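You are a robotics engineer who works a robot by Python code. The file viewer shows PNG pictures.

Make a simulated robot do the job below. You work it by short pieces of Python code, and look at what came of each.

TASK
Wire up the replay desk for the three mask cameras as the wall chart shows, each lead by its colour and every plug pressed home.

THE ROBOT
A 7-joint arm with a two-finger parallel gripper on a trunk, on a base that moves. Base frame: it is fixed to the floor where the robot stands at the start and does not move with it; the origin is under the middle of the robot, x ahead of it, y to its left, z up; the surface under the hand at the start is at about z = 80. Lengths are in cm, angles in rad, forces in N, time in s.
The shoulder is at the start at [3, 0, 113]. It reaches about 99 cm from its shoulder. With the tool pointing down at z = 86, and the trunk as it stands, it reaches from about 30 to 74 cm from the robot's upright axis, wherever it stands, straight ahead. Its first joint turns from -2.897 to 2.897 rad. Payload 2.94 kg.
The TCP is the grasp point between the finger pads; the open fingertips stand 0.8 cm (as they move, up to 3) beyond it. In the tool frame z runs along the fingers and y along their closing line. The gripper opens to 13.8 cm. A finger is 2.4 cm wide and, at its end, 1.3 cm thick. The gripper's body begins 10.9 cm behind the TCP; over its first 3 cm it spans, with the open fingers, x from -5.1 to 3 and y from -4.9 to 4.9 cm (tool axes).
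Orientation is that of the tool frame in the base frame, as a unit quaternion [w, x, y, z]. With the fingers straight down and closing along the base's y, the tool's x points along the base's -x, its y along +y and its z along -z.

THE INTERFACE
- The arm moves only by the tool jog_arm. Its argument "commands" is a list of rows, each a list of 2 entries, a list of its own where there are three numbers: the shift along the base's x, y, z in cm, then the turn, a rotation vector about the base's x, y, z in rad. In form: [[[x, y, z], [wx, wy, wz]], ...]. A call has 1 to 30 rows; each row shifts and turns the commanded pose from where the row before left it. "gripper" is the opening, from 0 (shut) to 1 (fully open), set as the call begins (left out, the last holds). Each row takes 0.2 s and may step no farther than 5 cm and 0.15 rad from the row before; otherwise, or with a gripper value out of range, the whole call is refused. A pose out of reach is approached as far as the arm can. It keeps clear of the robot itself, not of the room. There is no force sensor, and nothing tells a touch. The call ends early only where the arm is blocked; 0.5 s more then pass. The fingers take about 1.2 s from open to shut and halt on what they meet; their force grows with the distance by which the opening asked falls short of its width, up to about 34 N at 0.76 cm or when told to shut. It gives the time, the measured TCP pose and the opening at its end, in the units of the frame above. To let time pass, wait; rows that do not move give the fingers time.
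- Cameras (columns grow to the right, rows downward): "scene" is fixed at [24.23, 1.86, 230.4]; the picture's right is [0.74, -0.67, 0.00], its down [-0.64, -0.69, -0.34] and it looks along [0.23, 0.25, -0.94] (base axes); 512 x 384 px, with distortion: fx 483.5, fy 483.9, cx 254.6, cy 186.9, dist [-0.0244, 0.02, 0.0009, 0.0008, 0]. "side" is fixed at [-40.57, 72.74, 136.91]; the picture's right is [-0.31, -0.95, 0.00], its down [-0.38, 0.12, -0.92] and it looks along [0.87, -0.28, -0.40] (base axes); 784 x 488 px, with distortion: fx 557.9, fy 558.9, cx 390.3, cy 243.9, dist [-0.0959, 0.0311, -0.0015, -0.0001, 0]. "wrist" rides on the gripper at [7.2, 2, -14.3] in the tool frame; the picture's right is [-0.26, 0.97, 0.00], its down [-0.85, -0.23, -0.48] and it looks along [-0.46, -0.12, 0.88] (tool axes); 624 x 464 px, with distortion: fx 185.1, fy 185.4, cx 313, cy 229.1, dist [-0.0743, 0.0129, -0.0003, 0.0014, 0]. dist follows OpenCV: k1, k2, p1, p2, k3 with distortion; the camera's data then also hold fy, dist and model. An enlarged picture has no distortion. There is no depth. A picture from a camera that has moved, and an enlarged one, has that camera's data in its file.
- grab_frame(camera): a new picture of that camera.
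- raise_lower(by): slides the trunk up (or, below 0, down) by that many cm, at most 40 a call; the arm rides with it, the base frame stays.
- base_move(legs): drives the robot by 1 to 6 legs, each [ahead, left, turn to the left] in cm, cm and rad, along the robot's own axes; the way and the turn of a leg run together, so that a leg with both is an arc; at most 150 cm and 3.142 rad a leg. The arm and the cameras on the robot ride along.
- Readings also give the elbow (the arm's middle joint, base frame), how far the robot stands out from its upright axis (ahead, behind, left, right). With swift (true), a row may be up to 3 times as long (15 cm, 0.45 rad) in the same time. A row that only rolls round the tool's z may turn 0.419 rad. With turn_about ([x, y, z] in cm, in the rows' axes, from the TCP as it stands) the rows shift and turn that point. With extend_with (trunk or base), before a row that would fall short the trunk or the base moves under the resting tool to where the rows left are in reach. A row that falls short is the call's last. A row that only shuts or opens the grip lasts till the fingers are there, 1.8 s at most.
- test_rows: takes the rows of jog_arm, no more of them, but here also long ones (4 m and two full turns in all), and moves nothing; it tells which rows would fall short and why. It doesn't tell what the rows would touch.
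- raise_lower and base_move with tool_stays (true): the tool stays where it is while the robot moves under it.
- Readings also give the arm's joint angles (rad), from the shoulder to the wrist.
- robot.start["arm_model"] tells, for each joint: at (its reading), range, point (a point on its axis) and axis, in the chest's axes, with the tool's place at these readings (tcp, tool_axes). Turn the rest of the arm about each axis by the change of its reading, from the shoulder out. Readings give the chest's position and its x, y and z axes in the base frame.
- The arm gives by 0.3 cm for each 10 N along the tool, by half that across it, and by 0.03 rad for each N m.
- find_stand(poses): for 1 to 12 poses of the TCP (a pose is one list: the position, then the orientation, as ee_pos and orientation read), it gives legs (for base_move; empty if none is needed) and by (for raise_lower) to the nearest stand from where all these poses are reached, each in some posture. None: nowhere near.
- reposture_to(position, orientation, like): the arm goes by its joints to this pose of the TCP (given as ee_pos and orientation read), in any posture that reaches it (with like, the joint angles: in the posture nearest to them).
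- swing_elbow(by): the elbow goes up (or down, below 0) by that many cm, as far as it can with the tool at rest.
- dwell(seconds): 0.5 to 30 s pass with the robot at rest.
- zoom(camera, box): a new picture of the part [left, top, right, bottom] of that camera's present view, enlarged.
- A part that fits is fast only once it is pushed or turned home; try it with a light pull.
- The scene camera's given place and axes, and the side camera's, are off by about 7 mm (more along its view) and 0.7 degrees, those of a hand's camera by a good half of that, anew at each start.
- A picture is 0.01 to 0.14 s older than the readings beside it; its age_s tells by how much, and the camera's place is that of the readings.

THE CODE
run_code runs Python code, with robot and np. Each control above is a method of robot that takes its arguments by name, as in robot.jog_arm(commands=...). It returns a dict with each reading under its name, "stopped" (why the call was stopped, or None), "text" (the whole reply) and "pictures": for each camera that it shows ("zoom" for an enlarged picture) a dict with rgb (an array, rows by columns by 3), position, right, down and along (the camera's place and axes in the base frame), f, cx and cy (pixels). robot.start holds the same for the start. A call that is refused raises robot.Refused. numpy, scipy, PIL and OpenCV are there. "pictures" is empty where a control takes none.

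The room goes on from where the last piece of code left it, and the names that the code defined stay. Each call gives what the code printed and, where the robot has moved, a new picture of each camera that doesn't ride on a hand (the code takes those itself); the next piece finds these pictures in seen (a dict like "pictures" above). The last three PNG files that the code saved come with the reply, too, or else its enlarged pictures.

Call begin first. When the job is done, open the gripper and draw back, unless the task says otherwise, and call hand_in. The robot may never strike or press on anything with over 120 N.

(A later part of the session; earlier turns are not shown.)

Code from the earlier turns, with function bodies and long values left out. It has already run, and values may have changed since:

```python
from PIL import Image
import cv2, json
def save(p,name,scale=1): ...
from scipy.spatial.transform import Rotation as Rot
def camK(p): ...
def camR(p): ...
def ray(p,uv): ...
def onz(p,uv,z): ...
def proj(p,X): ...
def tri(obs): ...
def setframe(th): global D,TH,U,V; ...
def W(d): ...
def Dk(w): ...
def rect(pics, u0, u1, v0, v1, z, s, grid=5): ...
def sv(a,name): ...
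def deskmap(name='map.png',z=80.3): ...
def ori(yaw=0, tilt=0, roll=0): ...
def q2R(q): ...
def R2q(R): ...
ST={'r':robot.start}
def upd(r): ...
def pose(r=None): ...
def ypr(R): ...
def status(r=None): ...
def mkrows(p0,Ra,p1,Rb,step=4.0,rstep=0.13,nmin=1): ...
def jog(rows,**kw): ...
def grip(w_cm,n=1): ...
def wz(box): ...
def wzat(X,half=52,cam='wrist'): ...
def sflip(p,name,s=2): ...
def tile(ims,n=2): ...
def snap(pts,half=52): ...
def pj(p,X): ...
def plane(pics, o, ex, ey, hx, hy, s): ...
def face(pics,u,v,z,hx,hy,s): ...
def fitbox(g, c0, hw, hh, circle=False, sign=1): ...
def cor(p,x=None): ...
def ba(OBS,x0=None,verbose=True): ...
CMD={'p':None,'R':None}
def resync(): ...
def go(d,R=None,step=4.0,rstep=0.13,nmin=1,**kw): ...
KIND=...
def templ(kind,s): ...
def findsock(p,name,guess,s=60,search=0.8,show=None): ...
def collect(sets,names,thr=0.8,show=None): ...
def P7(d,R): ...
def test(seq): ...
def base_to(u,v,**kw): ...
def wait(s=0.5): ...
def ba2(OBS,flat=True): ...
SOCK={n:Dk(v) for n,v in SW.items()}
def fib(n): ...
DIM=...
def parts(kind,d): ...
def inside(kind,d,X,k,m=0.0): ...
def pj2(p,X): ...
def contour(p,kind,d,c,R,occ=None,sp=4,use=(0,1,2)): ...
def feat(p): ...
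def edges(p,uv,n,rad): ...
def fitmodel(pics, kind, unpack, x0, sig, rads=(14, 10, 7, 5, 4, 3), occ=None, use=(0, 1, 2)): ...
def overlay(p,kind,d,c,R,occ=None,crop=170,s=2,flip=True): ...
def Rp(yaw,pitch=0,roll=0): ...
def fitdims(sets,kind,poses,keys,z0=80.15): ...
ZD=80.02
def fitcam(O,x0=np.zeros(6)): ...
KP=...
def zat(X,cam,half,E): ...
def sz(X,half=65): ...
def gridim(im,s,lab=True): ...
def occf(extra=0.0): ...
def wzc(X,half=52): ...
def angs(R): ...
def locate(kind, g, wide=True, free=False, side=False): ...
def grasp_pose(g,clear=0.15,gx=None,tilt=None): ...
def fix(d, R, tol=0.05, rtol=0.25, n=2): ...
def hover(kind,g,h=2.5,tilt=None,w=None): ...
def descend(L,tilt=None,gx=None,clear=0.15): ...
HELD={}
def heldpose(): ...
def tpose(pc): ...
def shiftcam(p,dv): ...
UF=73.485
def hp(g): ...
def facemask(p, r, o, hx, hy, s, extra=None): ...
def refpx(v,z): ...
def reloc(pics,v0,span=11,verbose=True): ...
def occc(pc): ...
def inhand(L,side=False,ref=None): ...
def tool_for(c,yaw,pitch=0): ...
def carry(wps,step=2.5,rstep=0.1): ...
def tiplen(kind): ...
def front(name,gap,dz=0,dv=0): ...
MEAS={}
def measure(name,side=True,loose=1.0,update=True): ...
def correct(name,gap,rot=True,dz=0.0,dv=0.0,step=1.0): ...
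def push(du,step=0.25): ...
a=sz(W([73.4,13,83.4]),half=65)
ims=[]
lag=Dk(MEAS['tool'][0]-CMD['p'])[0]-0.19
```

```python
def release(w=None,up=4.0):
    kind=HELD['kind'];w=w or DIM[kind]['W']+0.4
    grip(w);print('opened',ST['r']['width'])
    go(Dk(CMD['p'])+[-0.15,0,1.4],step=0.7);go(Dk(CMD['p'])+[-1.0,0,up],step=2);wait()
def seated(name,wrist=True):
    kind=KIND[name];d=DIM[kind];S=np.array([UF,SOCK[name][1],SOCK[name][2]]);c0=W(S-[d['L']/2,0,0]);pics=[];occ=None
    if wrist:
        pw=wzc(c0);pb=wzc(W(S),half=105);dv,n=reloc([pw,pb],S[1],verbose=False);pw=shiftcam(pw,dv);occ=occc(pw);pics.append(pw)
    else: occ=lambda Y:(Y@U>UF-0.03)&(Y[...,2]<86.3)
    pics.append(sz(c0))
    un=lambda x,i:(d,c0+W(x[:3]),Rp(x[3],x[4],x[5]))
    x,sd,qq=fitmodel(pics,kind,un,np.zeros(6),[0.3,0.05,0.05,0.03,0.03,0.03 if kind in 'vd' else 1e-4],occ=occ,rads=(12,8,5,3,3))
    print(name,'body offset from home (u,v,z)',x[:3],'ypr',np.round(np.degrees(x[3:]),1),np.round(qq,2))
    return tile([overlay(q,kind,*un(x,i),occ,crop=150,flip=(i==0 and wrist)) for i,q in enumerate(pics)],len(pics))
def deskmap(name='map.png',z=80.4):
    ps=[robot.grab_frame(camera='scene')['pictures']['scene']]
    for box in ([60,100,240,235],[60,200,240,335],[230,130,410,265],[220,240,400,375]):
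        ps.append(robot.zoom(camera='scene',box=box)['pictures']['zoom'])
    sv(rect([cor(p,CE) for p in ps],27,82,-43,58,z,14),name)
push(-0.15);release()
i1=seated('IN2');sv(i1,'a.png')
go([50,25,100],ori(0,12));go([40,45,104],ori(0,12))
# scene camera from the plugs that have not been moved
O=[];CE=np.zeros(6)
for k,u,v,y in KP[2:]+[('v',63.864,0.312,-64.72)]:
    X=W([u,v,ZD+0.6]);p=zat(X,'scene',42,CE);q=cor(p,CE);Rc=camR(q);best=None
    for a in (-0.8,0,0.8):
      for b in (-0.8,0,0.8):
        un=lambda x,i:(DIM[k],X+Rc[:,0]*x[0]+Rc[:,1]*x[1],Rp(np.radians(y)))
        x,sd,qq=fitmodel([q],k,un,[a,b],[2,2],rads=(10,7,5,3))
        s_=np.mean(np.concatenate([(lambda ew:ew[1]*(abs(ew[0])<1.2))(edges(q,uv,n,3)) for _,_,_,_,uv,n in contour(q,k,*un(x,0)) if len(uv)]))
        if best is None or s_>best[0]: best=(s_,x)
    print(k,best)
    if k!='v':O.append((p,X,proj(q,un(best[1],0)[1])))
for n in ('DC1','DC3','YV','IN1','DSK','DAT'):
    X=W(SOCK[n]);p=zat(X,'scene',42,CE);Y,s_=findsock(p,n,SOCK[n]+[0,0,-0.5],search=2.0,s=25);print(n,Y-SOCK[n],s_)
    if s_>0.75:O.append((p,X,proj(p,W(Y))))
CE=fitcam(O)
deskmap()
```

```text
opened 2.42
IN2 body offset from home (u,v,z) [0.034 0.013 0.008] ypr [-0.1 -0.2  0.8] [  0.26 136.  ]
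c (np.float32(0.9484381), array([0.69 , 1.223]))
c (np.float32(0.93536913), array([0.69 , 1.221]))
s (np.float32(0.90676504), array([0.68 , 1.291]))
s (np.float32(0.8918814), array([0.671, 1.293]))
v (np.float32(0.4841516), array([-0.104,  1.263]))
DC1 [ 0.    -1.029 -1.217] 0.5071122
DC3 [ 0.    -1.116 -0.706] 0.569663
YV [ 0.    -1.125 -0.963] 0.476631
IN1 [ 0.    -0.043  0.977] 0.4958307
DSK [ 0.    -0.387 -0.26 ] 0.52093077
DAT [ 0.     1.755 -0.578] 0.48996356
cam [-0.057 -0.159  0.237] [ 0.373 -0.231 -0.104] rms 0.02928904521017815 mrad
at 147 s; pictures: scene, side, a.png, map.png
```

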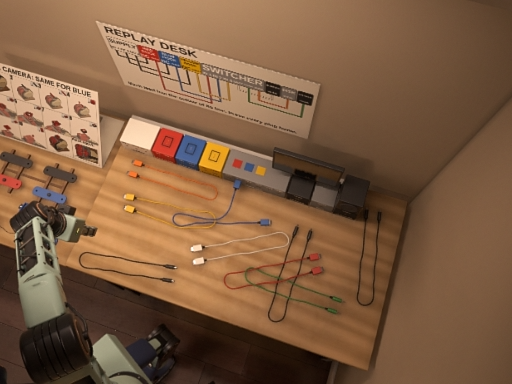

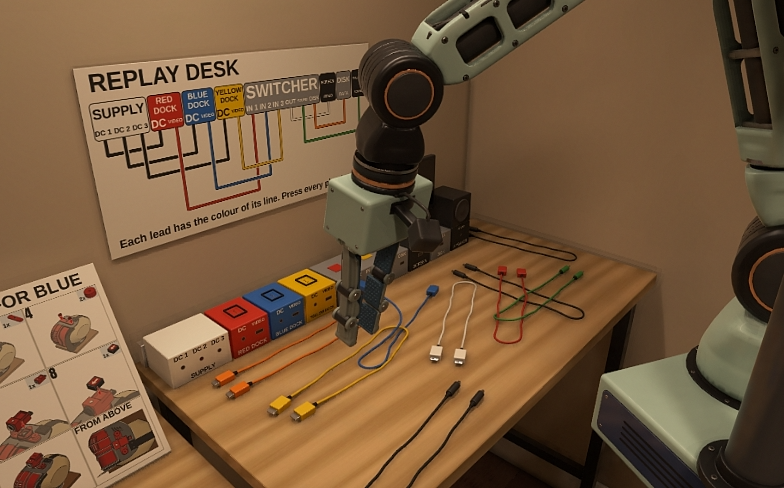

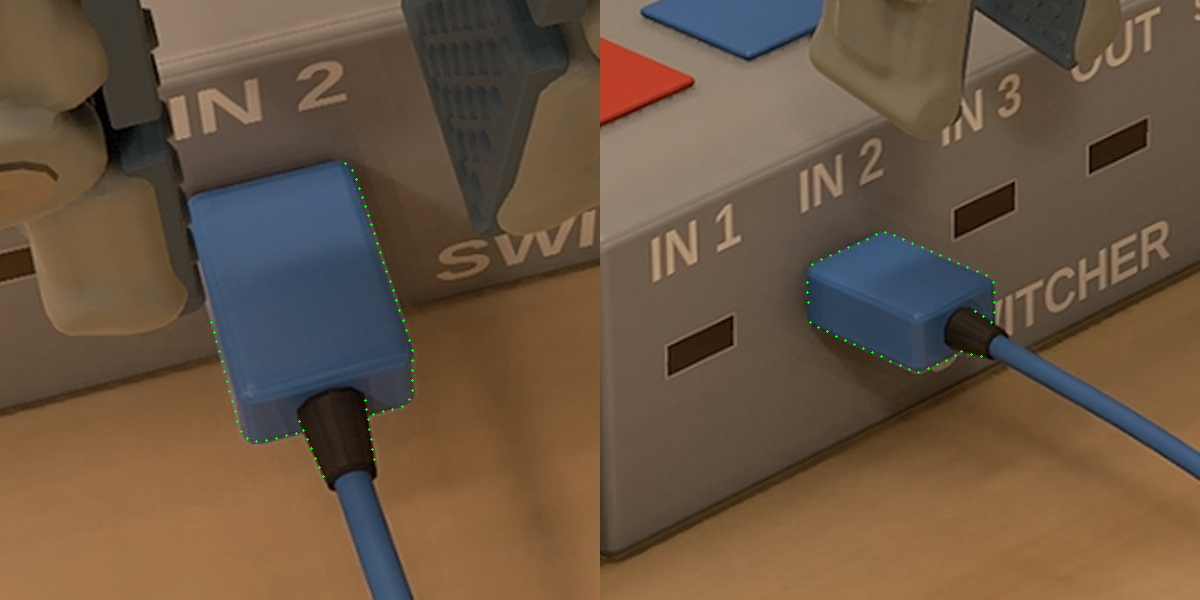

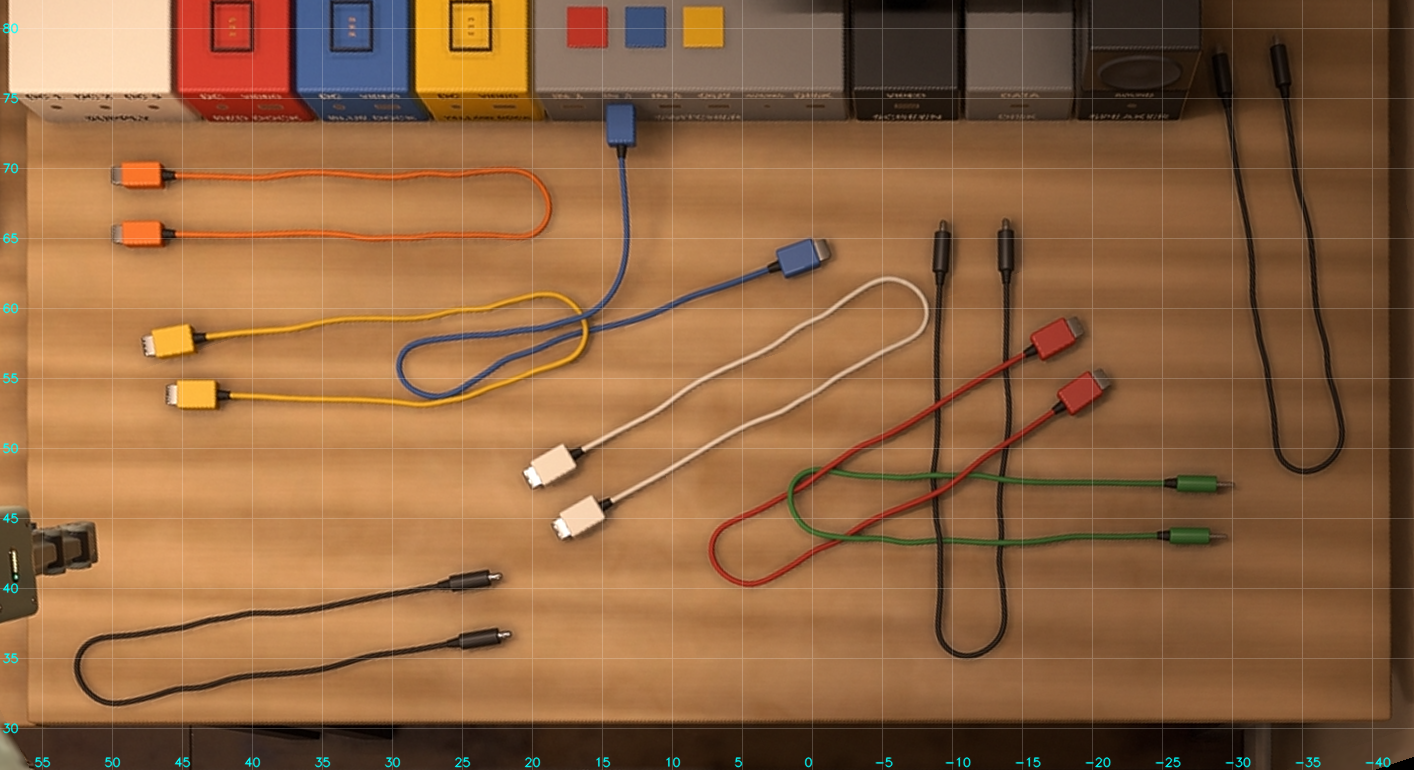

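```python
def locate(kind,g,wide=True,free=False,side=False,tilt0=(0,0,0)):
    d=DIM[kind];zc=ZD+d['H']/2;X=W([g[0],g[1],zc]);p=wzc(X);occ=occc(p);pics=[p]
    if side: pics.append(sz(X))
    un=lambda x,i:(d,W([x[0],x[1],zc+x[3]]),Rp(x[2],x[4],x[5]))
    sig=[1,1,0.3,0.15 if free else 0.02,0.15 if free else 0.01,(0.15 if free else 0.01) if kind in 'vd' else 1e-4]
    starts=[(0,0)]+([(a,b) for a in(-.5,0,.5) for b in(-.5,0,.5) if a or b] if wide else [])
    best=None
    for a,b in starts:
        x0=[g[0]+a,g[1]+b,np.radians(g[2]),*tilt0]
        x,sd,q=fitmodel(pics,kind,un,x0,sig,occ=occ,rads=(24,16,10,7,4,3) if wide else (10,7,4,3))
        sc_=np.mean(np.concatenate([(lambda ew:np.sqrt(ew[1])*(abs(ew[0])<1.2))(edges(p,uv,n,3)) for k,_,_,_,uv,n in contour(p,kind,*un(x,0),occ) if len(uv)]))
        if best is None or sc_>best[0]: best=(sc_,x,q)
        if sc_>0.85: break
    sc_,x,q=best
    print('plug u %.2f v %.2f yaw %.1f dz %.2f pitch %.1f roll %.1f score %.2f'%(x[0],x[1],np.degrees(x[2]),x[3],np.degrees(x[4]),np.degrees(x[5]),sc_))
    return dict(kind=kind,c=un(x,0)[1],R=un(x,0)[2],g=(x[0],x[1],np.degrees(x[2])),x=x,score=sc_,im=overlay(p,kind,*un(x,0),occ,crop=200),tool=tpose(p),free=free)
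def steer(L,d,R,step=1.5):
    p,Rm=L['tool'];dR=R@Rm.T
    go(Dk(CMD['p']+W(d)-p),dR@CMD['R'],step=step,rstep=0.08);wait()
def take(L,tilt=None,gx=None,clear=0.13,side=False):
    kind=L['kind'];d,R=grasp_pose(L['g'],clear=clear,tilt=tilt,gx=gx)
    if abs(L['g'][2]-ypr(L['tool'][1])[0])>6 or np.linalg.norm((Dk(L['tool'][0])-d)[:2])>0.4:
        steer(L,np.r_[d[:2],Dk(L['tool'][0])[2]],R);L=locate(kind,L['g'],wide=False,free=L['free'],tilt0=L['x'][3:])
        d,R=grasp_pose(L['g'],clear=clear,tilt=tilt,gx=gx)
    steer(L,d+[0,0,0.4],R);L=locate(kind,L['g'],wide=False,free=L['free'],tilt0=L['x'][3:])
    d,R=grasp_pose(L['g'],clear=clear,tilt=tilt,gx=gx);print('  rest',Dk(L['tool'][0])-d)
    steer(L,d,R);grip(0);wait()
    i1=inhand(L,side=False)
    go(Dk(CMD['p'])+[0,0,2.5],step=1.25);wait()
    i2=inhand(L,side=side,ref=1)
    return tile([i1,i2],2) if not side else np.hstack([i1,i2])
go([50,42,96],ori(50,12))
L=hover('v',(57.6,45.6,96));sv(L['im'],'a.png');status()
```

```text
plug u 57.70 v 45.49 yaw 99.2 dz -0.01 pitch -0.0 roll -0.5 score 0.76
t=151.7 desk [58.133 44.518 85.91 ] yaw/tilt/roll [95.87 12.22 -0.11] w 3.39 q [-0.346, 1.129, 0.911, 1.356, -0.744, 0.962, -0.888] elbow [ 36.  16. 126.]
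at 152 s; pictures: scene, side, a.png
```

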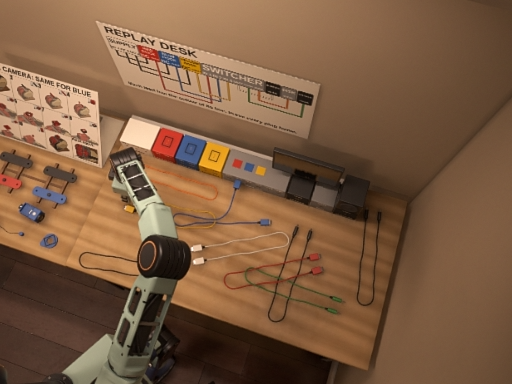

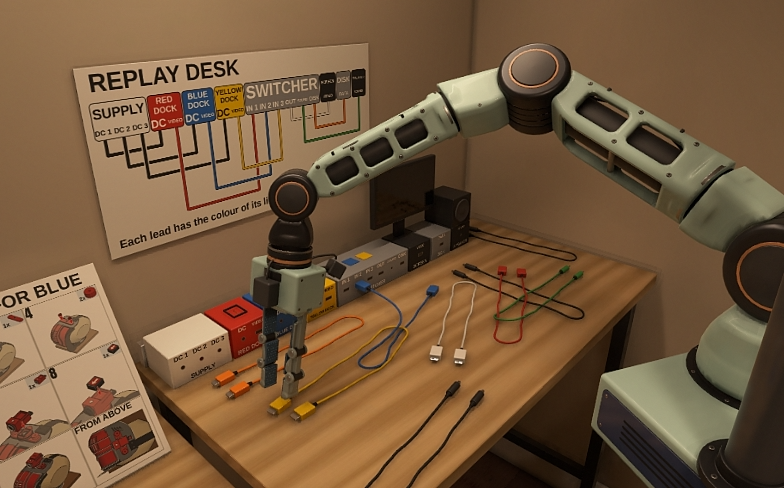

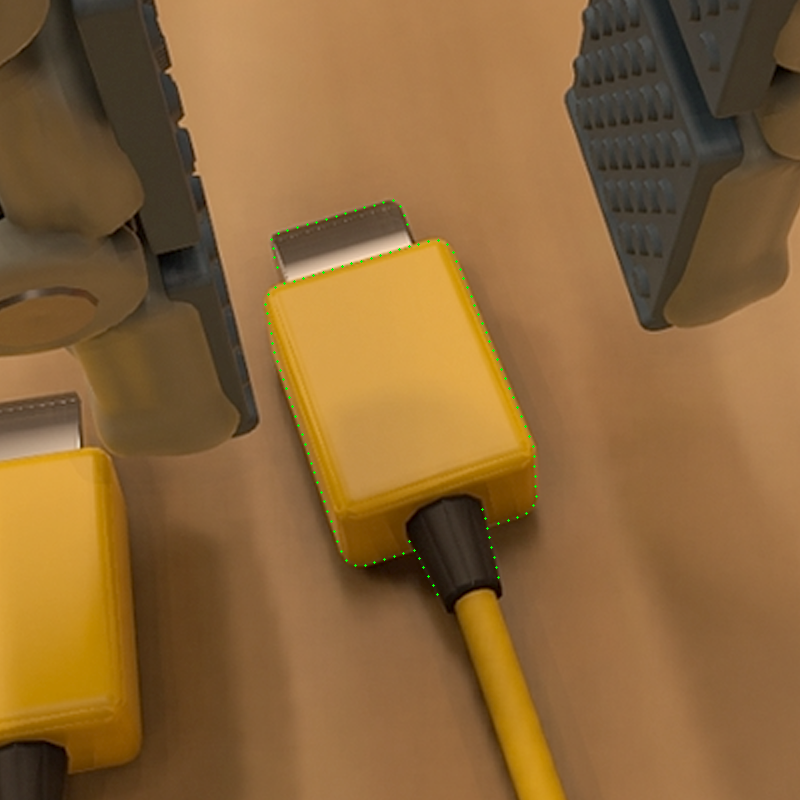

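```python
grip(2.6)
im=take(L,side=True);sv(im,'a.png')
print(ST['r']['width'])
```

```text
plug u 57.67 v 45.51 yaw 99.1 dz -0.01 pitch 0.0 roll -0.9 score 0.78
plug u 57.58 v 45.37 yaw 98.8 dz -0.02 pitch -0.5 roll -1.0 score 0.75
  rest [-0.093  0.216  0.157]
in hand [-0.55   0.047  3.   ] world [57.632 45.507 80.604] ypr [99.11  -0.402 -1.11 ] tool [98.932 11.714 -0.073] sd [0.028 0.009 0.037] [0.713 0.497 0.288] [  0.25 107.  ] w 1.99
in hand [-0.571  0.032  3.037] world [57.613 45.49  83.049] ypr [98.923 -0.832 -0.752] tool [98.847 11.594 -0.081] sd [0.024 0.023 0.024] [0.662 0.459 0.266] [  0.34 174.  ] w 1.99
1.99
at 158 s; pictures: scene, side
```

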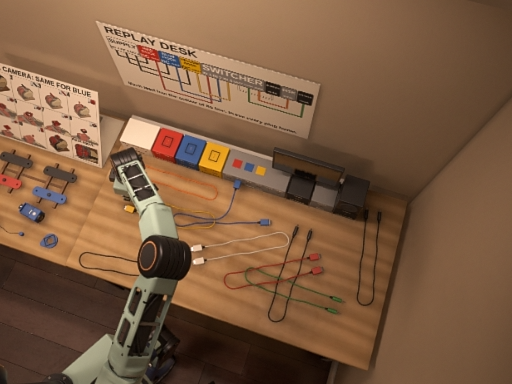

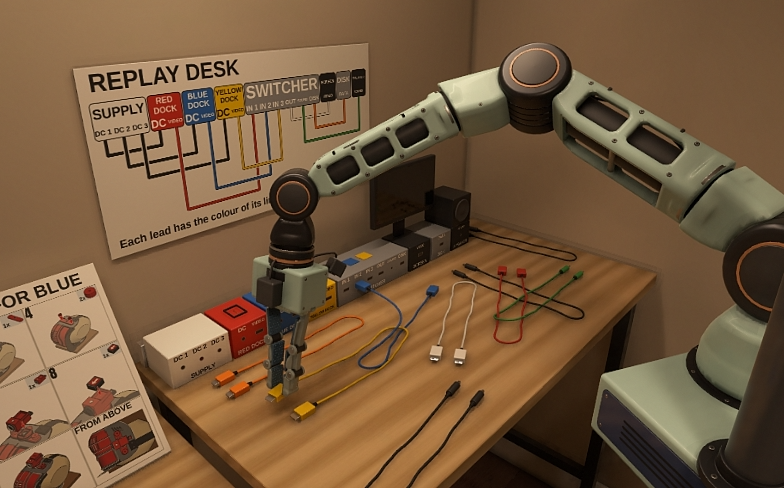

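```python
_sv=sv
def sv(a,name):
    a=np.ascontiguousarray(a);m=max(a.shape[:2])
    if m>1900: a=cv2.resize(a,None,fx=1900/m,fy=1900/m,interpolation=cv2.INTER_AREA)
    Image.fromarray(a).save(name)
OFF=[]
def note_off(pc):
    p,R=tpose(pc);pe,Re=pose()
    OFF.append((p-CMD['p'])*0.68+(pe+Re[:,1]*0.12-CMD['p'])*0.32)
def locate(kind,g,wide=True,free=False,side=False,tilt0=(0,0,0)):
    d=DIM[kind];zc=ZD+d['H']/2;X=W([g[0],g[1],zc]);p=wzc(X);note_off(p)
    p=shiftcam(p,np.r_[CMD['p']+np.mean(OFF[-5:],0)-tpose(p)[0],0,0,0])
    occ=occc(p);pics=[p]
    if side: pics.append(sz(X))
    un=lambda x,i:(d,W([x[0],x[1],zc+x[3]]),Rp(x[2],x[4],x[5]))
    sig=[1,1,0.3,0.15 if free else 0.02,0.15 if free else 0.01,(0.15 if free else 0.01) if kind in 'vd' else 1e-4]
    starts=[(0,0)]+([(a,b) for a in(-.5,0,.5) for b in(-.5,0,.5) if a or b] if wide else [])
    best=None
    for a,b in starts:
        x0=[g[0]+a,g[1]+b,np.radians(g[2]),*tilt0]
        x,sd,q=fitmodel(pics,kind,un,x0,sig,occ=occ,rads=(24,16,10,7,4,3) if wide else (10,7,4,3))
        sc_=np.mean(np.concatenate([(lambda ew:np.sqrt(ew[1])*(abs(ew[0])<1.2))(edges(p,uv,n,3)) for k,_,_,_,uv,n in contour(p,kind,*un(x,0),occ) if len(uv)]))
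        if best is None or sc_>best[0]: best=(sc_,x,q)
        if sc_>0.85: break
    sc_,x,q=best
    print('plug u %.2f v %.2f yaw %.1f dz %.2f pitch %.1f roll %.1f score %.2f'%(x[0],x[1],np.degrees(x[2]),x[3],np.degrees(x[4]),np.degrees(x[5]),sc_),'off',Dk(OFF[-1]))
    return dict(kind=kind,c=un(x,0)[1],R=un(x,0)[2],g=(x[0],x[1],np.degrees(x[2])),x=x,score=sc_,im=overlay(p,kind,*un(x,0),occ,crop=200),tool=tpose(p),free=free)
def hover(kind,g,h=2.5,tilt=None,w=None,**kw):
    d,R=grasp_pose(g,tilt=tilt);w=w or DIM[kind]['W']+1.2
    cur=Dk(CMD['p'])
    if cur[2]<90: go([cur[0],cur[1],91])
    go(np.r_[d[:2],max(91,d[2]+h)],R,gripper=w/13.8);go(d+[0,0,h],R,step=3);wait();OFF.clear()
    return locate(kind,g,**kw)
def take(L,tilt=None,gx=None,clear=0.13,side=False):
    kind=L['kind']
    for h in (1.5,0.4):
        d,R=grasp_pose(L['g'],clear=clear,tilt=tilt,gx=gx)
        steer(L,d+[0,0,h],R);L=locate(kind,L['g'],wide=False,free=L['free'],tilt0=L['x'][3:])
    d,R=grasp_pose(L['g'],clear=clear,tilt=tilt,gx=gx)
    steer(L,d,R);grip(0);wait()
    i1=inhand(L,side=False)
    go(Dk(CMD['p'])+[0,0,2.5],step=1.25);wait()
    i2=inhand(L,side=side,ref=1)
    return np.hstack([i1,i2])
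def inhand(L,side=False,ref=None):
    kind=L['kind'];d=DIM[kind]
    c0,R0_=(L['c'],L['R']) if ref is None else heldpose()
    pw=wzc(c0);note_off(pw)
    if ref is None or side: pw=shiftcam(pw,np.r_[CMD['p']+np.mean(OFF[-5:],0)-tpose(pw)[0],0,0,0])
    p,R=tpose(pw)
    if ref is not None: c0,R0_=p+R@HELD['c'],R@HELD['R']
    else: c0=c0-R[:,1]*((c0-p)@R)[1]
    occ=occc(pw);pics=[pw]+([sz(c0)] if side else [])
    un=lambda x,i:(d,c0+R0_@x[:3]+(x[6:9] if i==0 else 0),R0_@Rot.from_rotvec(x[3:6]).as_matrix())
    x,sd,qq=fitmodel(pics,kind,un,np.zeros(9),[0.2,0.2,0.03,0.008 if kind in 'vd' else 1e-4,0.008,0.03]+[0.04 if side else 1e-4]*3,occ=occ,rads=(12,8,5,3,3))
    _,c,Rr=un(x,0)
    HELD.update(kind=kind,c=(c-p)@R,R=R.T@Rr,pic=pw)
    print('in hand',HELD['c'],'world',Dk(c),'ypr',angs(Rr),'tool',ypr(R),np.round(qq,2),'w',ST['r']['width'])
    return tile([overlay(q,kind,*un(x,i),occ,crop=150,flip=(i==0)) for i,q in enumerate(pics)],len(pics))
go(Dk(CMD['p'])-[0,0,2.47],step=1);grip(2.6);go(Dk(CMD['p'])+[0,0,1.8],step=1);wait();OFF.clear()
L=locate('v',L['g']);im=take(L,side=True);sv(im,'a.png')
```

```text
plug u 57.56 v 45.41 yaw 99.0 dz -0.01 pitch -0.1 roll -0.4 score 0.81 off [ 0.113  0.175 -0.05 ]
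plug u 57.55 v 45.41 yaw 98.6 dz -0.01 pitch -0.1 roll -0.8 score 0.79 off [0.078 0.329 0.022]
plug u 57.57 v 45.38 yaw 98.5 dz -0.02 pitch -0.2 roll -0.9 score 0.74 off [ 0.051  0.276 -0.105]
in hand [-0.519  0.026  2.803] world [57.549 45.488 80.619] ypr [98.039 -0.178 -0.962] tool [98.391 12.218  0.064] [  0.38 111.  ] w 2.01
in hand [-0.521  0.02   2.795] world [57.579 45.469 83.125] ypr [97.965 -0.469 -0.851] tool [98.33  12.136  0.033] [  0.36 173.  ] w 2.01
at 167 s; pictures: scene, side, a.png
```

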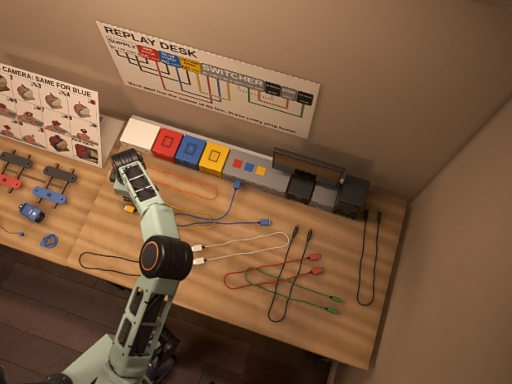

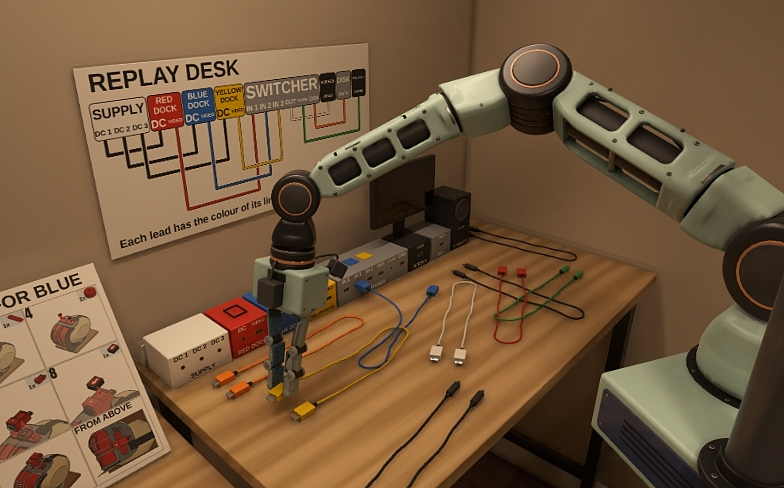

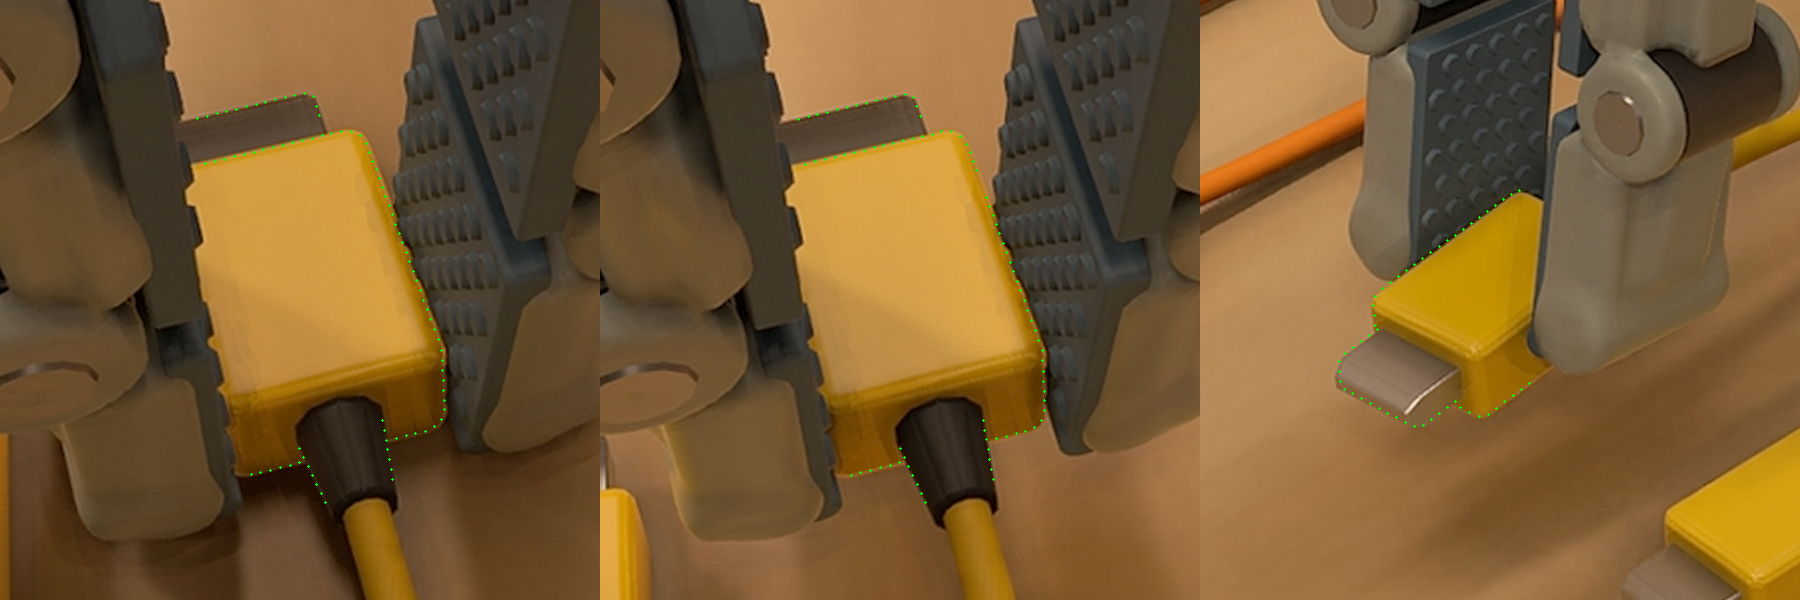

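```python
def square(t=None):
    # the jaws fix roll and yaw; only the pitch in the jaws is free
    x=HELD['R'][:,0];a=np.arctan2(x[2],-x[0]) if t is None else np.radians(t)
    ex=np.array([-np.cos(a),0,np.sin(a)]);ey=np.array([0,1.,0]);HELD['R']=np.array([ex,ey,np.cross(ex,ey)]).T
    return np.degrees(a)
def measure(name,side=True,loose=1.0,update=True,quiet=False):
    kind=HELD['kind'];d=DIM[kind];S=np.array([UF,SOCK[name][1],SOCK[name][2]])
    c0,_=heldpose();pw=wzc(c0*0.6+W(S)*0.4);pb=wzc(W(S),half=105)
    dv,n=reloc([pw,pb],S[1],verbose=False);pw=shiftcam(pw,dv);p,R=tpose(pw)
    c0,R0_=p+R@HELD['c'],R@HELD['R'];occ=occc(pw);pics=[pw]+([sz(c0)] if side else [])
    un=lambda x,i:(d,c0+R0_@x[:3]+(x[6:9] if i==0 else 0),R0_@Rot.from_rotvec(x[3:6]).as_matrix())
    sg=np.array([0.04,0.04,0.03,0.004 if kind in 'vd' else 1e-4,0.01,0.008])*loose
    x,sd,qq=fitmodel(pics,kind,un,np.zeros(9),np.r_[sg,[0.015 if side else 1e-4]*3],occ=occ,rads=(8,5,3,3) if loose<2 else (14,10,7,5,3,3))
    _,c,Rr=un(x,0);tip=Dk(c+Rr[:,0]*tiplen(kind))-S
    MEAS.update(c=c,R=Rr,tip=tip,tool=(p,R),pw=pw,n=n,x=x,off=Dk(p-CMD['p']))
    if update: HELD.update(c=(c-p)@R)
    if update=='all': HELD.update(R=R.T@Rr)
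    print('%s tip'%name,tip,'ypr',np.round(angs(Rr),1),'slip',np.round(x[:3],2),np.round(np.degrees(x[3:6]),1),'n',n,np.round(qq,2),'off',np.round(MEAS['off'],2))
    MEAS['im']=tile([overlay(q,kind,*un(x,i),occ,crop=170,flip=(i==0)) for i,q in enumerate(pics)],len(pics));return tip
def align(name,side=True,dv=0.0):
    measure(name,side);correct(name,0.6,dv=dv);measure(name,side);correct(name,0.25,rot=False,dv=dv);t=measure(name,side)
    if np.hypot(t[1]-dv,t[2])>0.03: correct(name,0.2,rot=False,dv=dv);t=measure(name,side)
    MEAS['base']=MEAS['off'].copy();return t
print(square(12.15))
carry([(58,44,85.5,90),(61,37,87,60),(64,29,87.5,25),(66,23,87,0),front('YV',2.3,1.5),front('YV',1.5)]);wait()
align('YV');sv(MEAS['im'],'a.png');status()
```

```text
12.15
YV tip [-1.35   0.239  0.108] ypr [-0.   0.3 -0. ] slip [ 0. -0.  0.] [-0.   0.1  0.1] n 35 [  0.29 134.  ] off [0.12 0.24 0.08]
YV tip [-0.623 -0.029 -0.011] ypr [ 0.   0.4 -0. ] slip [-0.  0. -0.] [-0.   0.1  0.1] n 35 [  0.27 135.  ] off [0.1  0.21 0.07]
YV tip [-0.219  0.011 -0.02 ] ypr [ 0.1  0.3 -0. ] slip [-0.  0. -0.] [-0.   0.1  0.2] n 34 [  0.29 136.  ] off [0.13 0.21 0.05]
t=174.5 desk [69.935 21.247 85.93 ] yaw/tilt/roll [-0.13 12.53 -0.16] w 2.01 q [-0.295, 1.005, 0.45, 1.265, -0.557, 0.766, 0.375] elbow [ 34.  13. 130.]
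at 174 s; pictures: scene, side, a.png
```

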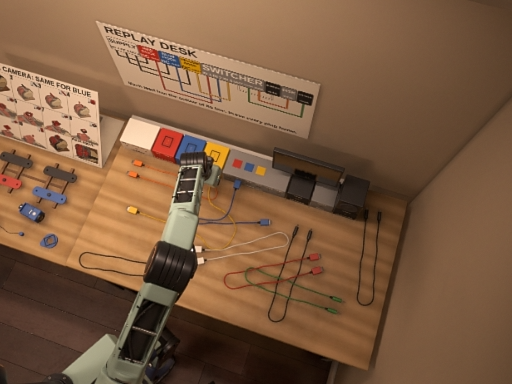

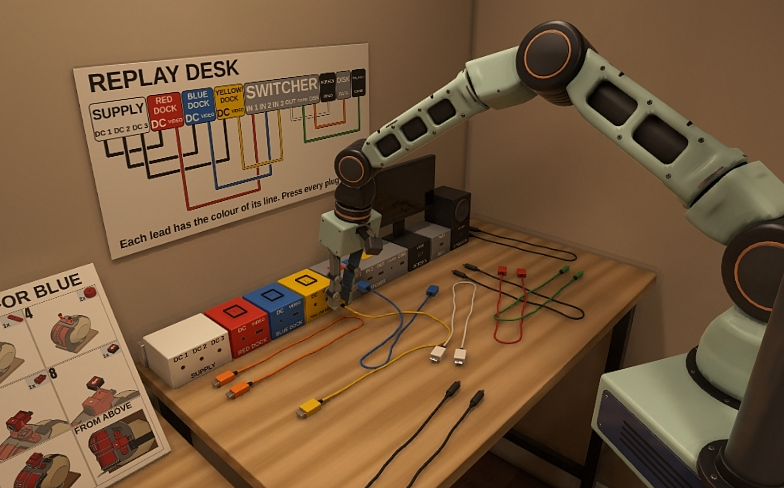

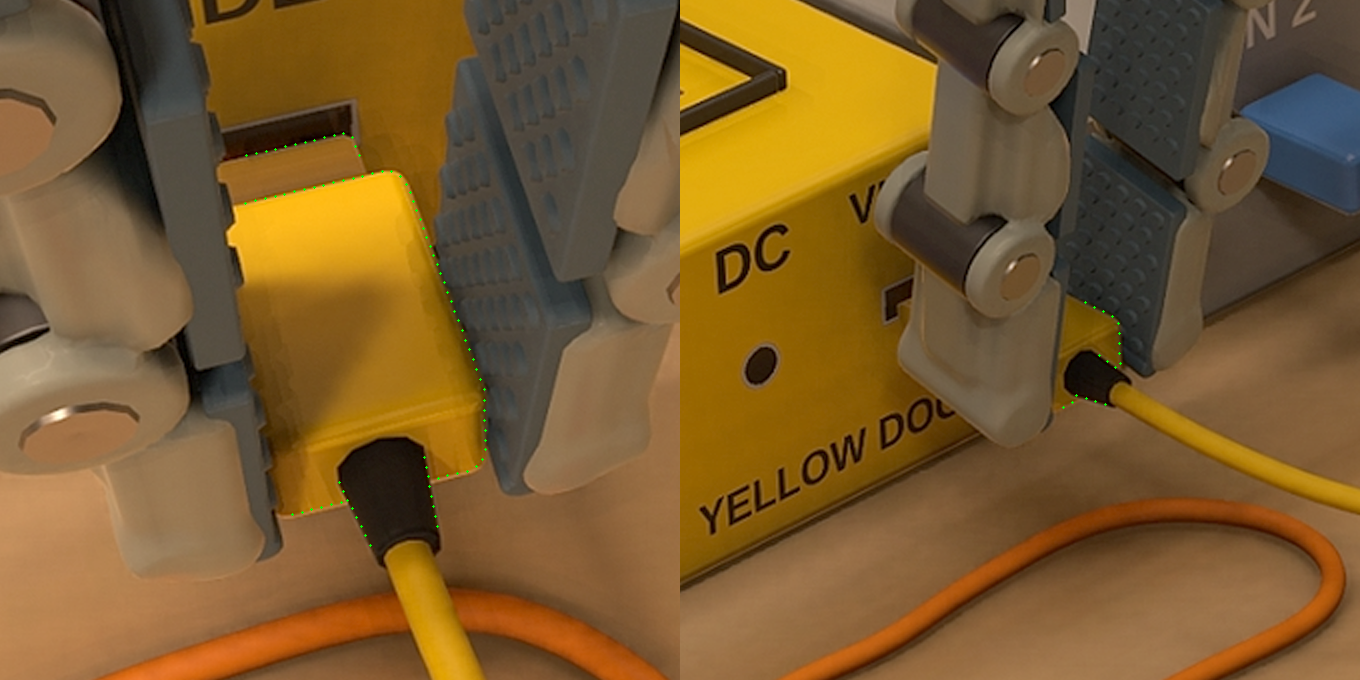

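```python
def go(d,R=None,step=4.0,rstep=0.13,nmin=1,**kw):
    if R is None: R=CMD['R']
    rows=mkrows(CMD['p'],CMD['R'],W(d),R,step,rstep,nmin)
    r=jog(rows,**kw); CMD['p']=W(d);CMD['R']=R
    p,Rm=pose(); e=Dk(p-CMD['p']); er=np.degrees(Dk(Rot.from_matrix(Rm@R.T).as_rotvec()))
    ST['e']=e;ST['er']=er
    if r.get('stopped') or np.linalg.norm(e)>1.1:
        print('!! off',e,er,r['text'][:600]);resync();raise RuntimeError('move fell short')
    return r
def press(name,side=True,maxlag=0.95):
    sl=DIM[HELD['kind']]['sl'];base=MEAS['base'];lag=lambda:base[0]-MEAS['off'][0]
    push(-MEAS['tip'][0]+0.3);t=measure(name,side)
    if t[0]<0.06: print('not entering');return False
    for i in range(12):
        if t[0]>sl-0.05: break
        if lag()>maxlag-0.15: print('lag limit');return False
        push(min(0.35,maxlag-lag()));t=measure(name,side)
    else: return False
    if lag()<0.5: push(0.6-lag());t0=t[0];t=measure(name,side)
    push(-lag()-0.12);t2=measure(name,side)
    ok=abs(t2[0]-t[0])<0.035;print('depth %.3f, under light pull %.3f (lag %.2f)'%(t[0],t2[0],lag()),ok)
    push(0.3);push(-0.16)
    return ok
def look():
    c=Dk(CMD['p']);go([min(c[0],60),c[1],97],ori(0,12));go([38,46,104],ori(0,5));deskmap()
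ok=press('YV')
if ok:
    release();sv(seated('YV'),'a.png');look()
else: sv(MEAS['im'],'a.png')
```

```text
YV tip [0.185 0.054 0.055] ypr [ 0.1  0.7 -0. ] slip [-0.   -0.    0.01] [-0.  -0.3  0.1] n 34 [  0.36 120.  ] off [0.02 0.26 0.1 ]
YV tip [0.329 0.036 0.063] ypr [ 0.1  0.4 -0.1] slip [-0.01  0.    0.  ] [-0.  -0.3  0.2] n 34 [  0.33 119.  ] off [-0.17  0.24  0.12]
YV tip [0.464 0.039 0.071] ypr [ 0.   0.1 -0.1] slip [-0.  0. -0.] [-0.  -0.3  0.2] n 34 [  0.35 118.  ] off [-0.37  0.25  0.14]
YV tip [0.856 0.023 0.038] ypr [-0.1  0.  -0. ] slip [-0.01 -0.   -0.01] [0. 0. 0.] n 36 [  0.22 110.  ] off [-0.33  0.24  0.12]
YV tip [0.861 0.029 0.031] ypr [-0.1 -0.4  0. ] slip [ 0.    0.   -0.01] [0.  0.1 0.1] n 36 [  0.25 107.  ] off [-0.45  0.24  0.14]
YV tip [0.869 0.021 0.03 ] ypr [-0.1  0.3  0.1] slip [-0. -0. -0.] [-0.  0.  0.] n 35 [ 0.18 98.  ] off [0.23 0.23 0.1 ]
depth 0.861, under light pull 0.869 (lag -0.10) True
opened 2.38
YV body offset from home (u,v,z) [ 0.056  0.011 -0.044] ypr [-0.4 -1.1 -0.4] [  0.53 137.  ]
at 190 s; pictures: scene, side, a.png, map.png
```

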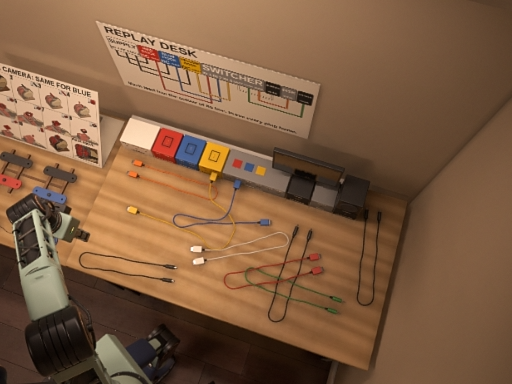

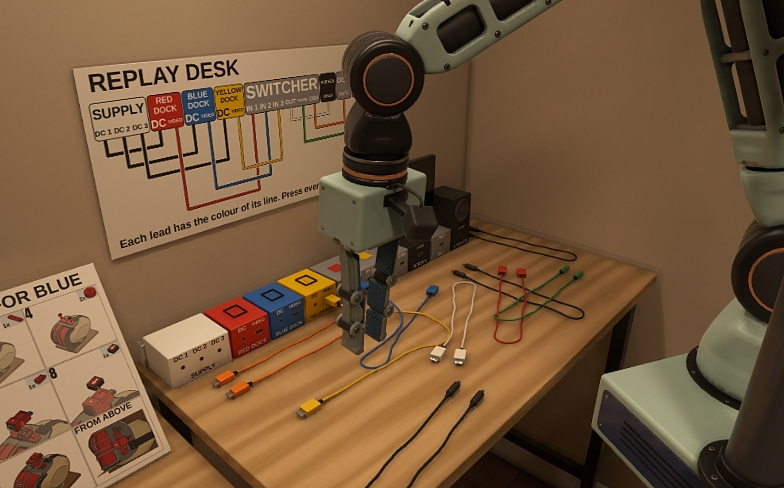

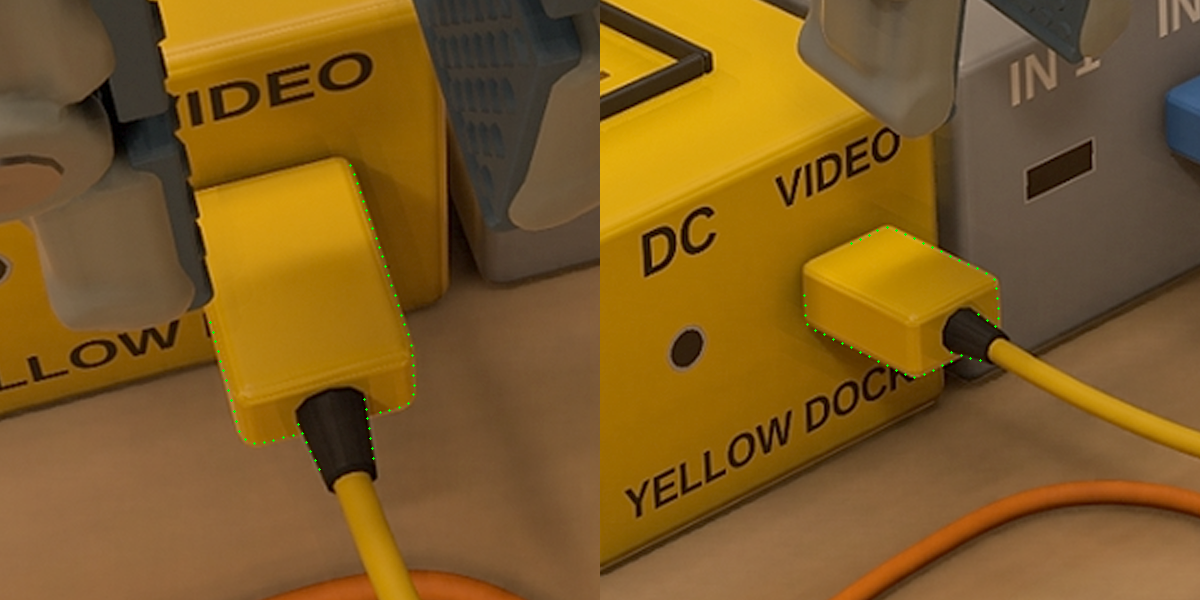

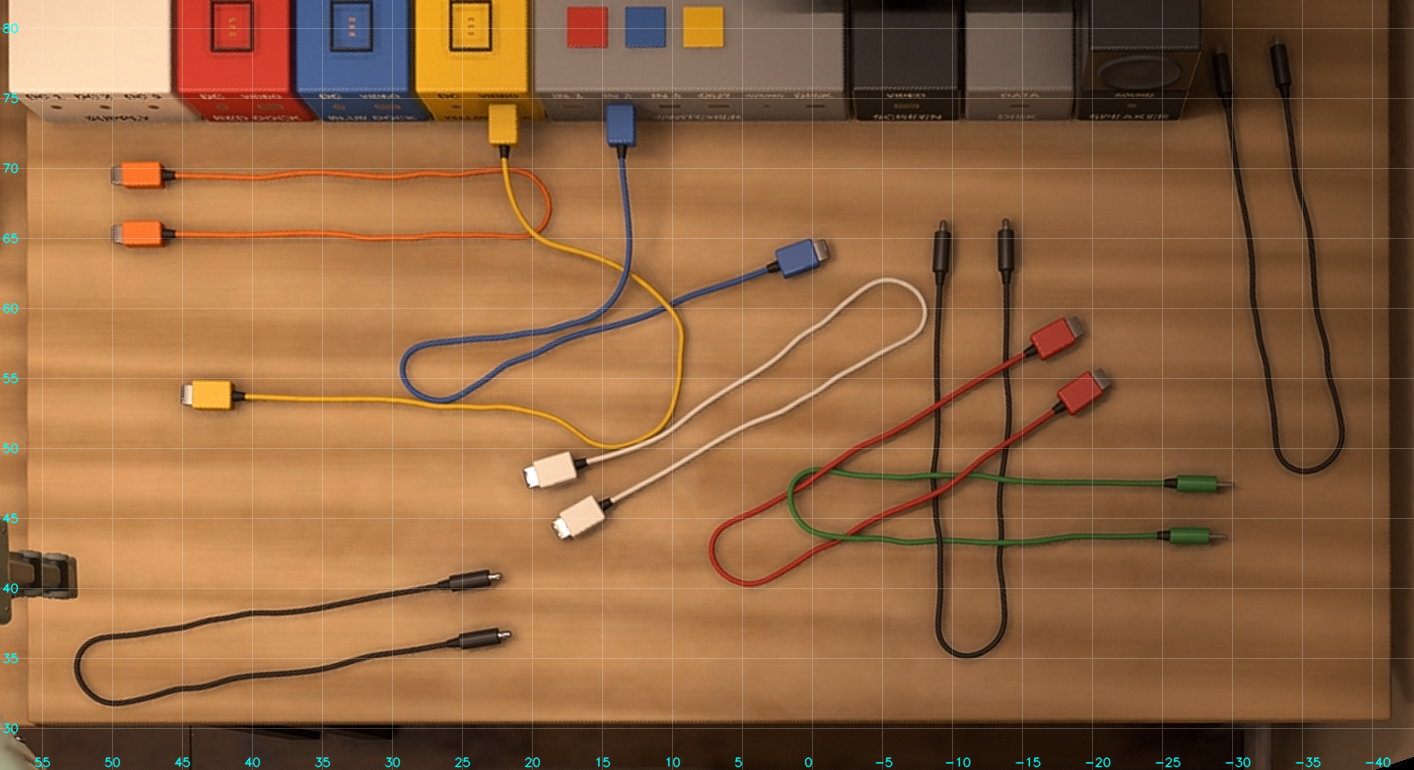

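```python
go([52,15,100],ori(-20,12))
L=hover('v',(63.8,0.3,-66));i0=L['im']
if L['score']>0.7:
    im=take(L,side=False);print(square());sv(im,'a.png')
else: sv(i0,'a.png')
```

```text
plug u 63.58 v 1.05 yaw -70.6 dz -0.00 pitch -0.2 roll 0.0 score 0.95 off [ 0.192  0.032 -0.101]
plug u 63.61 v 1.12 yaw -70.7 dz -0.01 pitch -0.5 roll 0.0 score 0.94 off [ 0.206 -0.048 -0.028]
plug u 63.60 v 1.04 yaw -70.6 dz -0.01 pitch -0.7 roll 0.1 score 0.94 off [ 0.187 -0.033 -0.047]
in hand [-0.455  0.033  2.825] world [63.586  1.049 80.618] ypr [-71.248  -0.631   0.076] tool [-70.954  12.018  -0.425] [ 0.16 77.  ] w 1.96
in hand [-0.459  0.033  2.828] world [63.658  1.039 83.129] ypr [-71.198  -0.488   0.211] tool [-70.929  12.105  -0.309] [ 0.22 77.  ] w 1.96
12.594666816680942
at 202 s; pictures: scene, side, a.png
```

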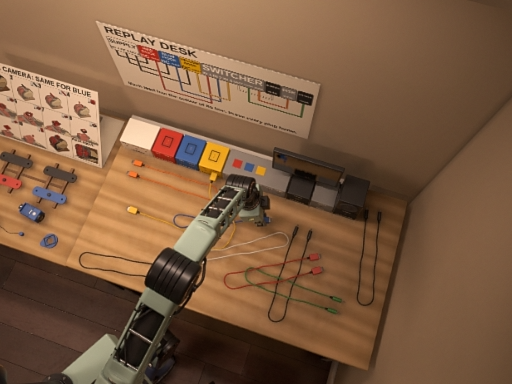

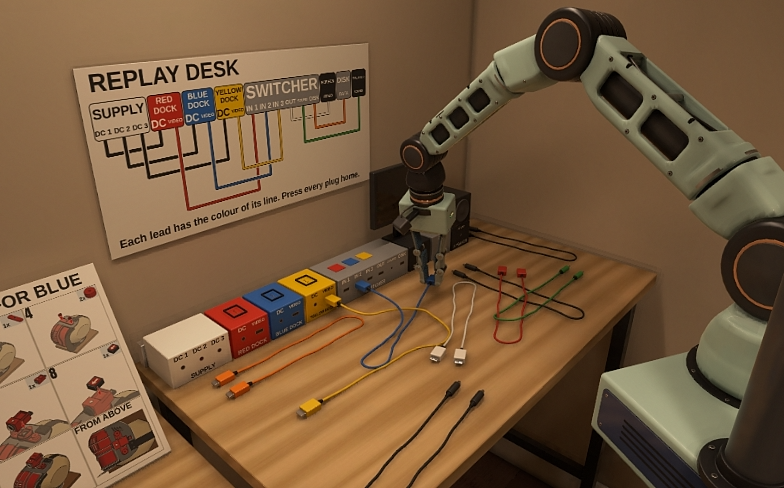

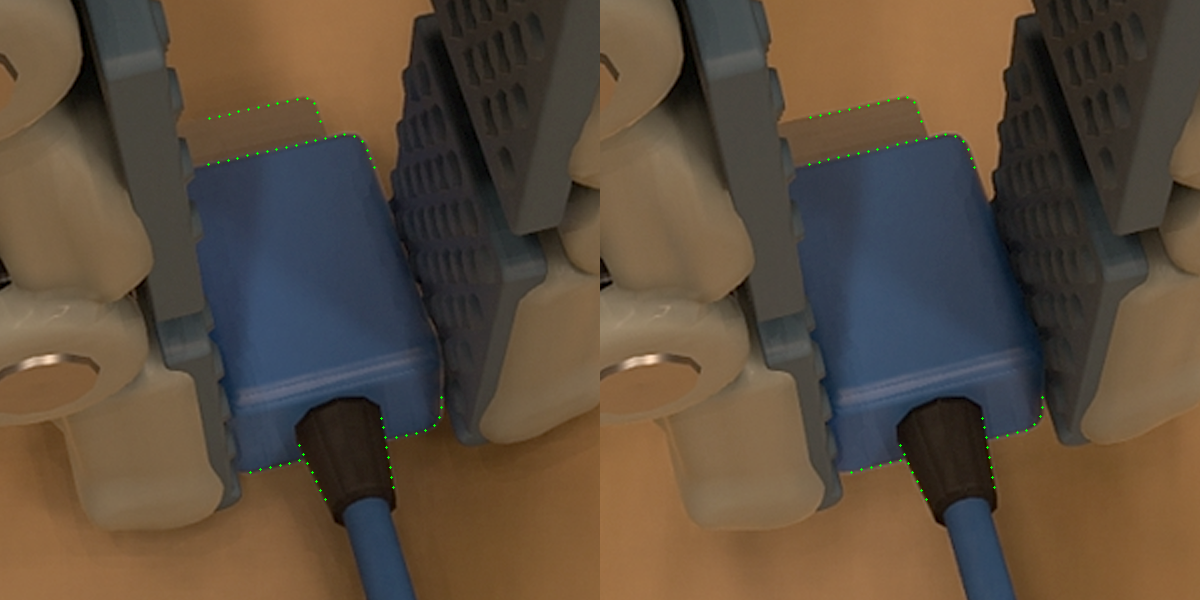

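```python
square(12.1)
carry([(63,0,86,-55),(63,4,88,-10),(62,13,89,30),(61,23,88.5,40),(64,29,87,15),front('BV',2.3,1.5),front('BV',1.5)]);wait()
align('BV');sv(MEAS['im'],'a.png');status()
```

```text
BV tip [-1.112  0.152  0.011] ypr [-0.1  0.6  0.3] slip [ 0.01  0.01 -0.02] [ 0.  -0.2 -0.2] n 41 [  0.28 136.  ] off [ 0.36  0.14 -0.  ]
BV tip [-0.651 -0.007 -0.022] ypr [-0.2 -0.1 -0. ] slip [ 0.01  0.   -0.01] [ 0.  -0.2 -0.4] n 38 [  0.27 136.  ] off [ 0.3   0.15 -0.01]
BV tip [-0.265 -0.095 -0.009] ypr [-0.3  0.1 -0. ] slip [ 0.01  0.   -0.01] [ 0.  -0.4 -0.5] n 38 [  0.22 140.  ] off [ 0.27  0.07 -0.02]
BV tip [-0.157  0.08   0.043] ypr [-0.3  0.  -0. ] slip [ 0.    0.   -0.01] [ 0.  -0.4 -0.5] n 38 [  0.23 104.  ] off [0.31 0.15 0.03]
t=212.7 desk [70.003 29.624 86.16 ] yaw/tilt/roll [ 0.21 11.72 -0.1 ] w 1.96 q [-0.457, 1.033, 0.422, 1.185, -0.543, 0.824, 0.48] elbow [ 35.  18. 129.]
at 213 s; pictures: scene, side, a.png
```

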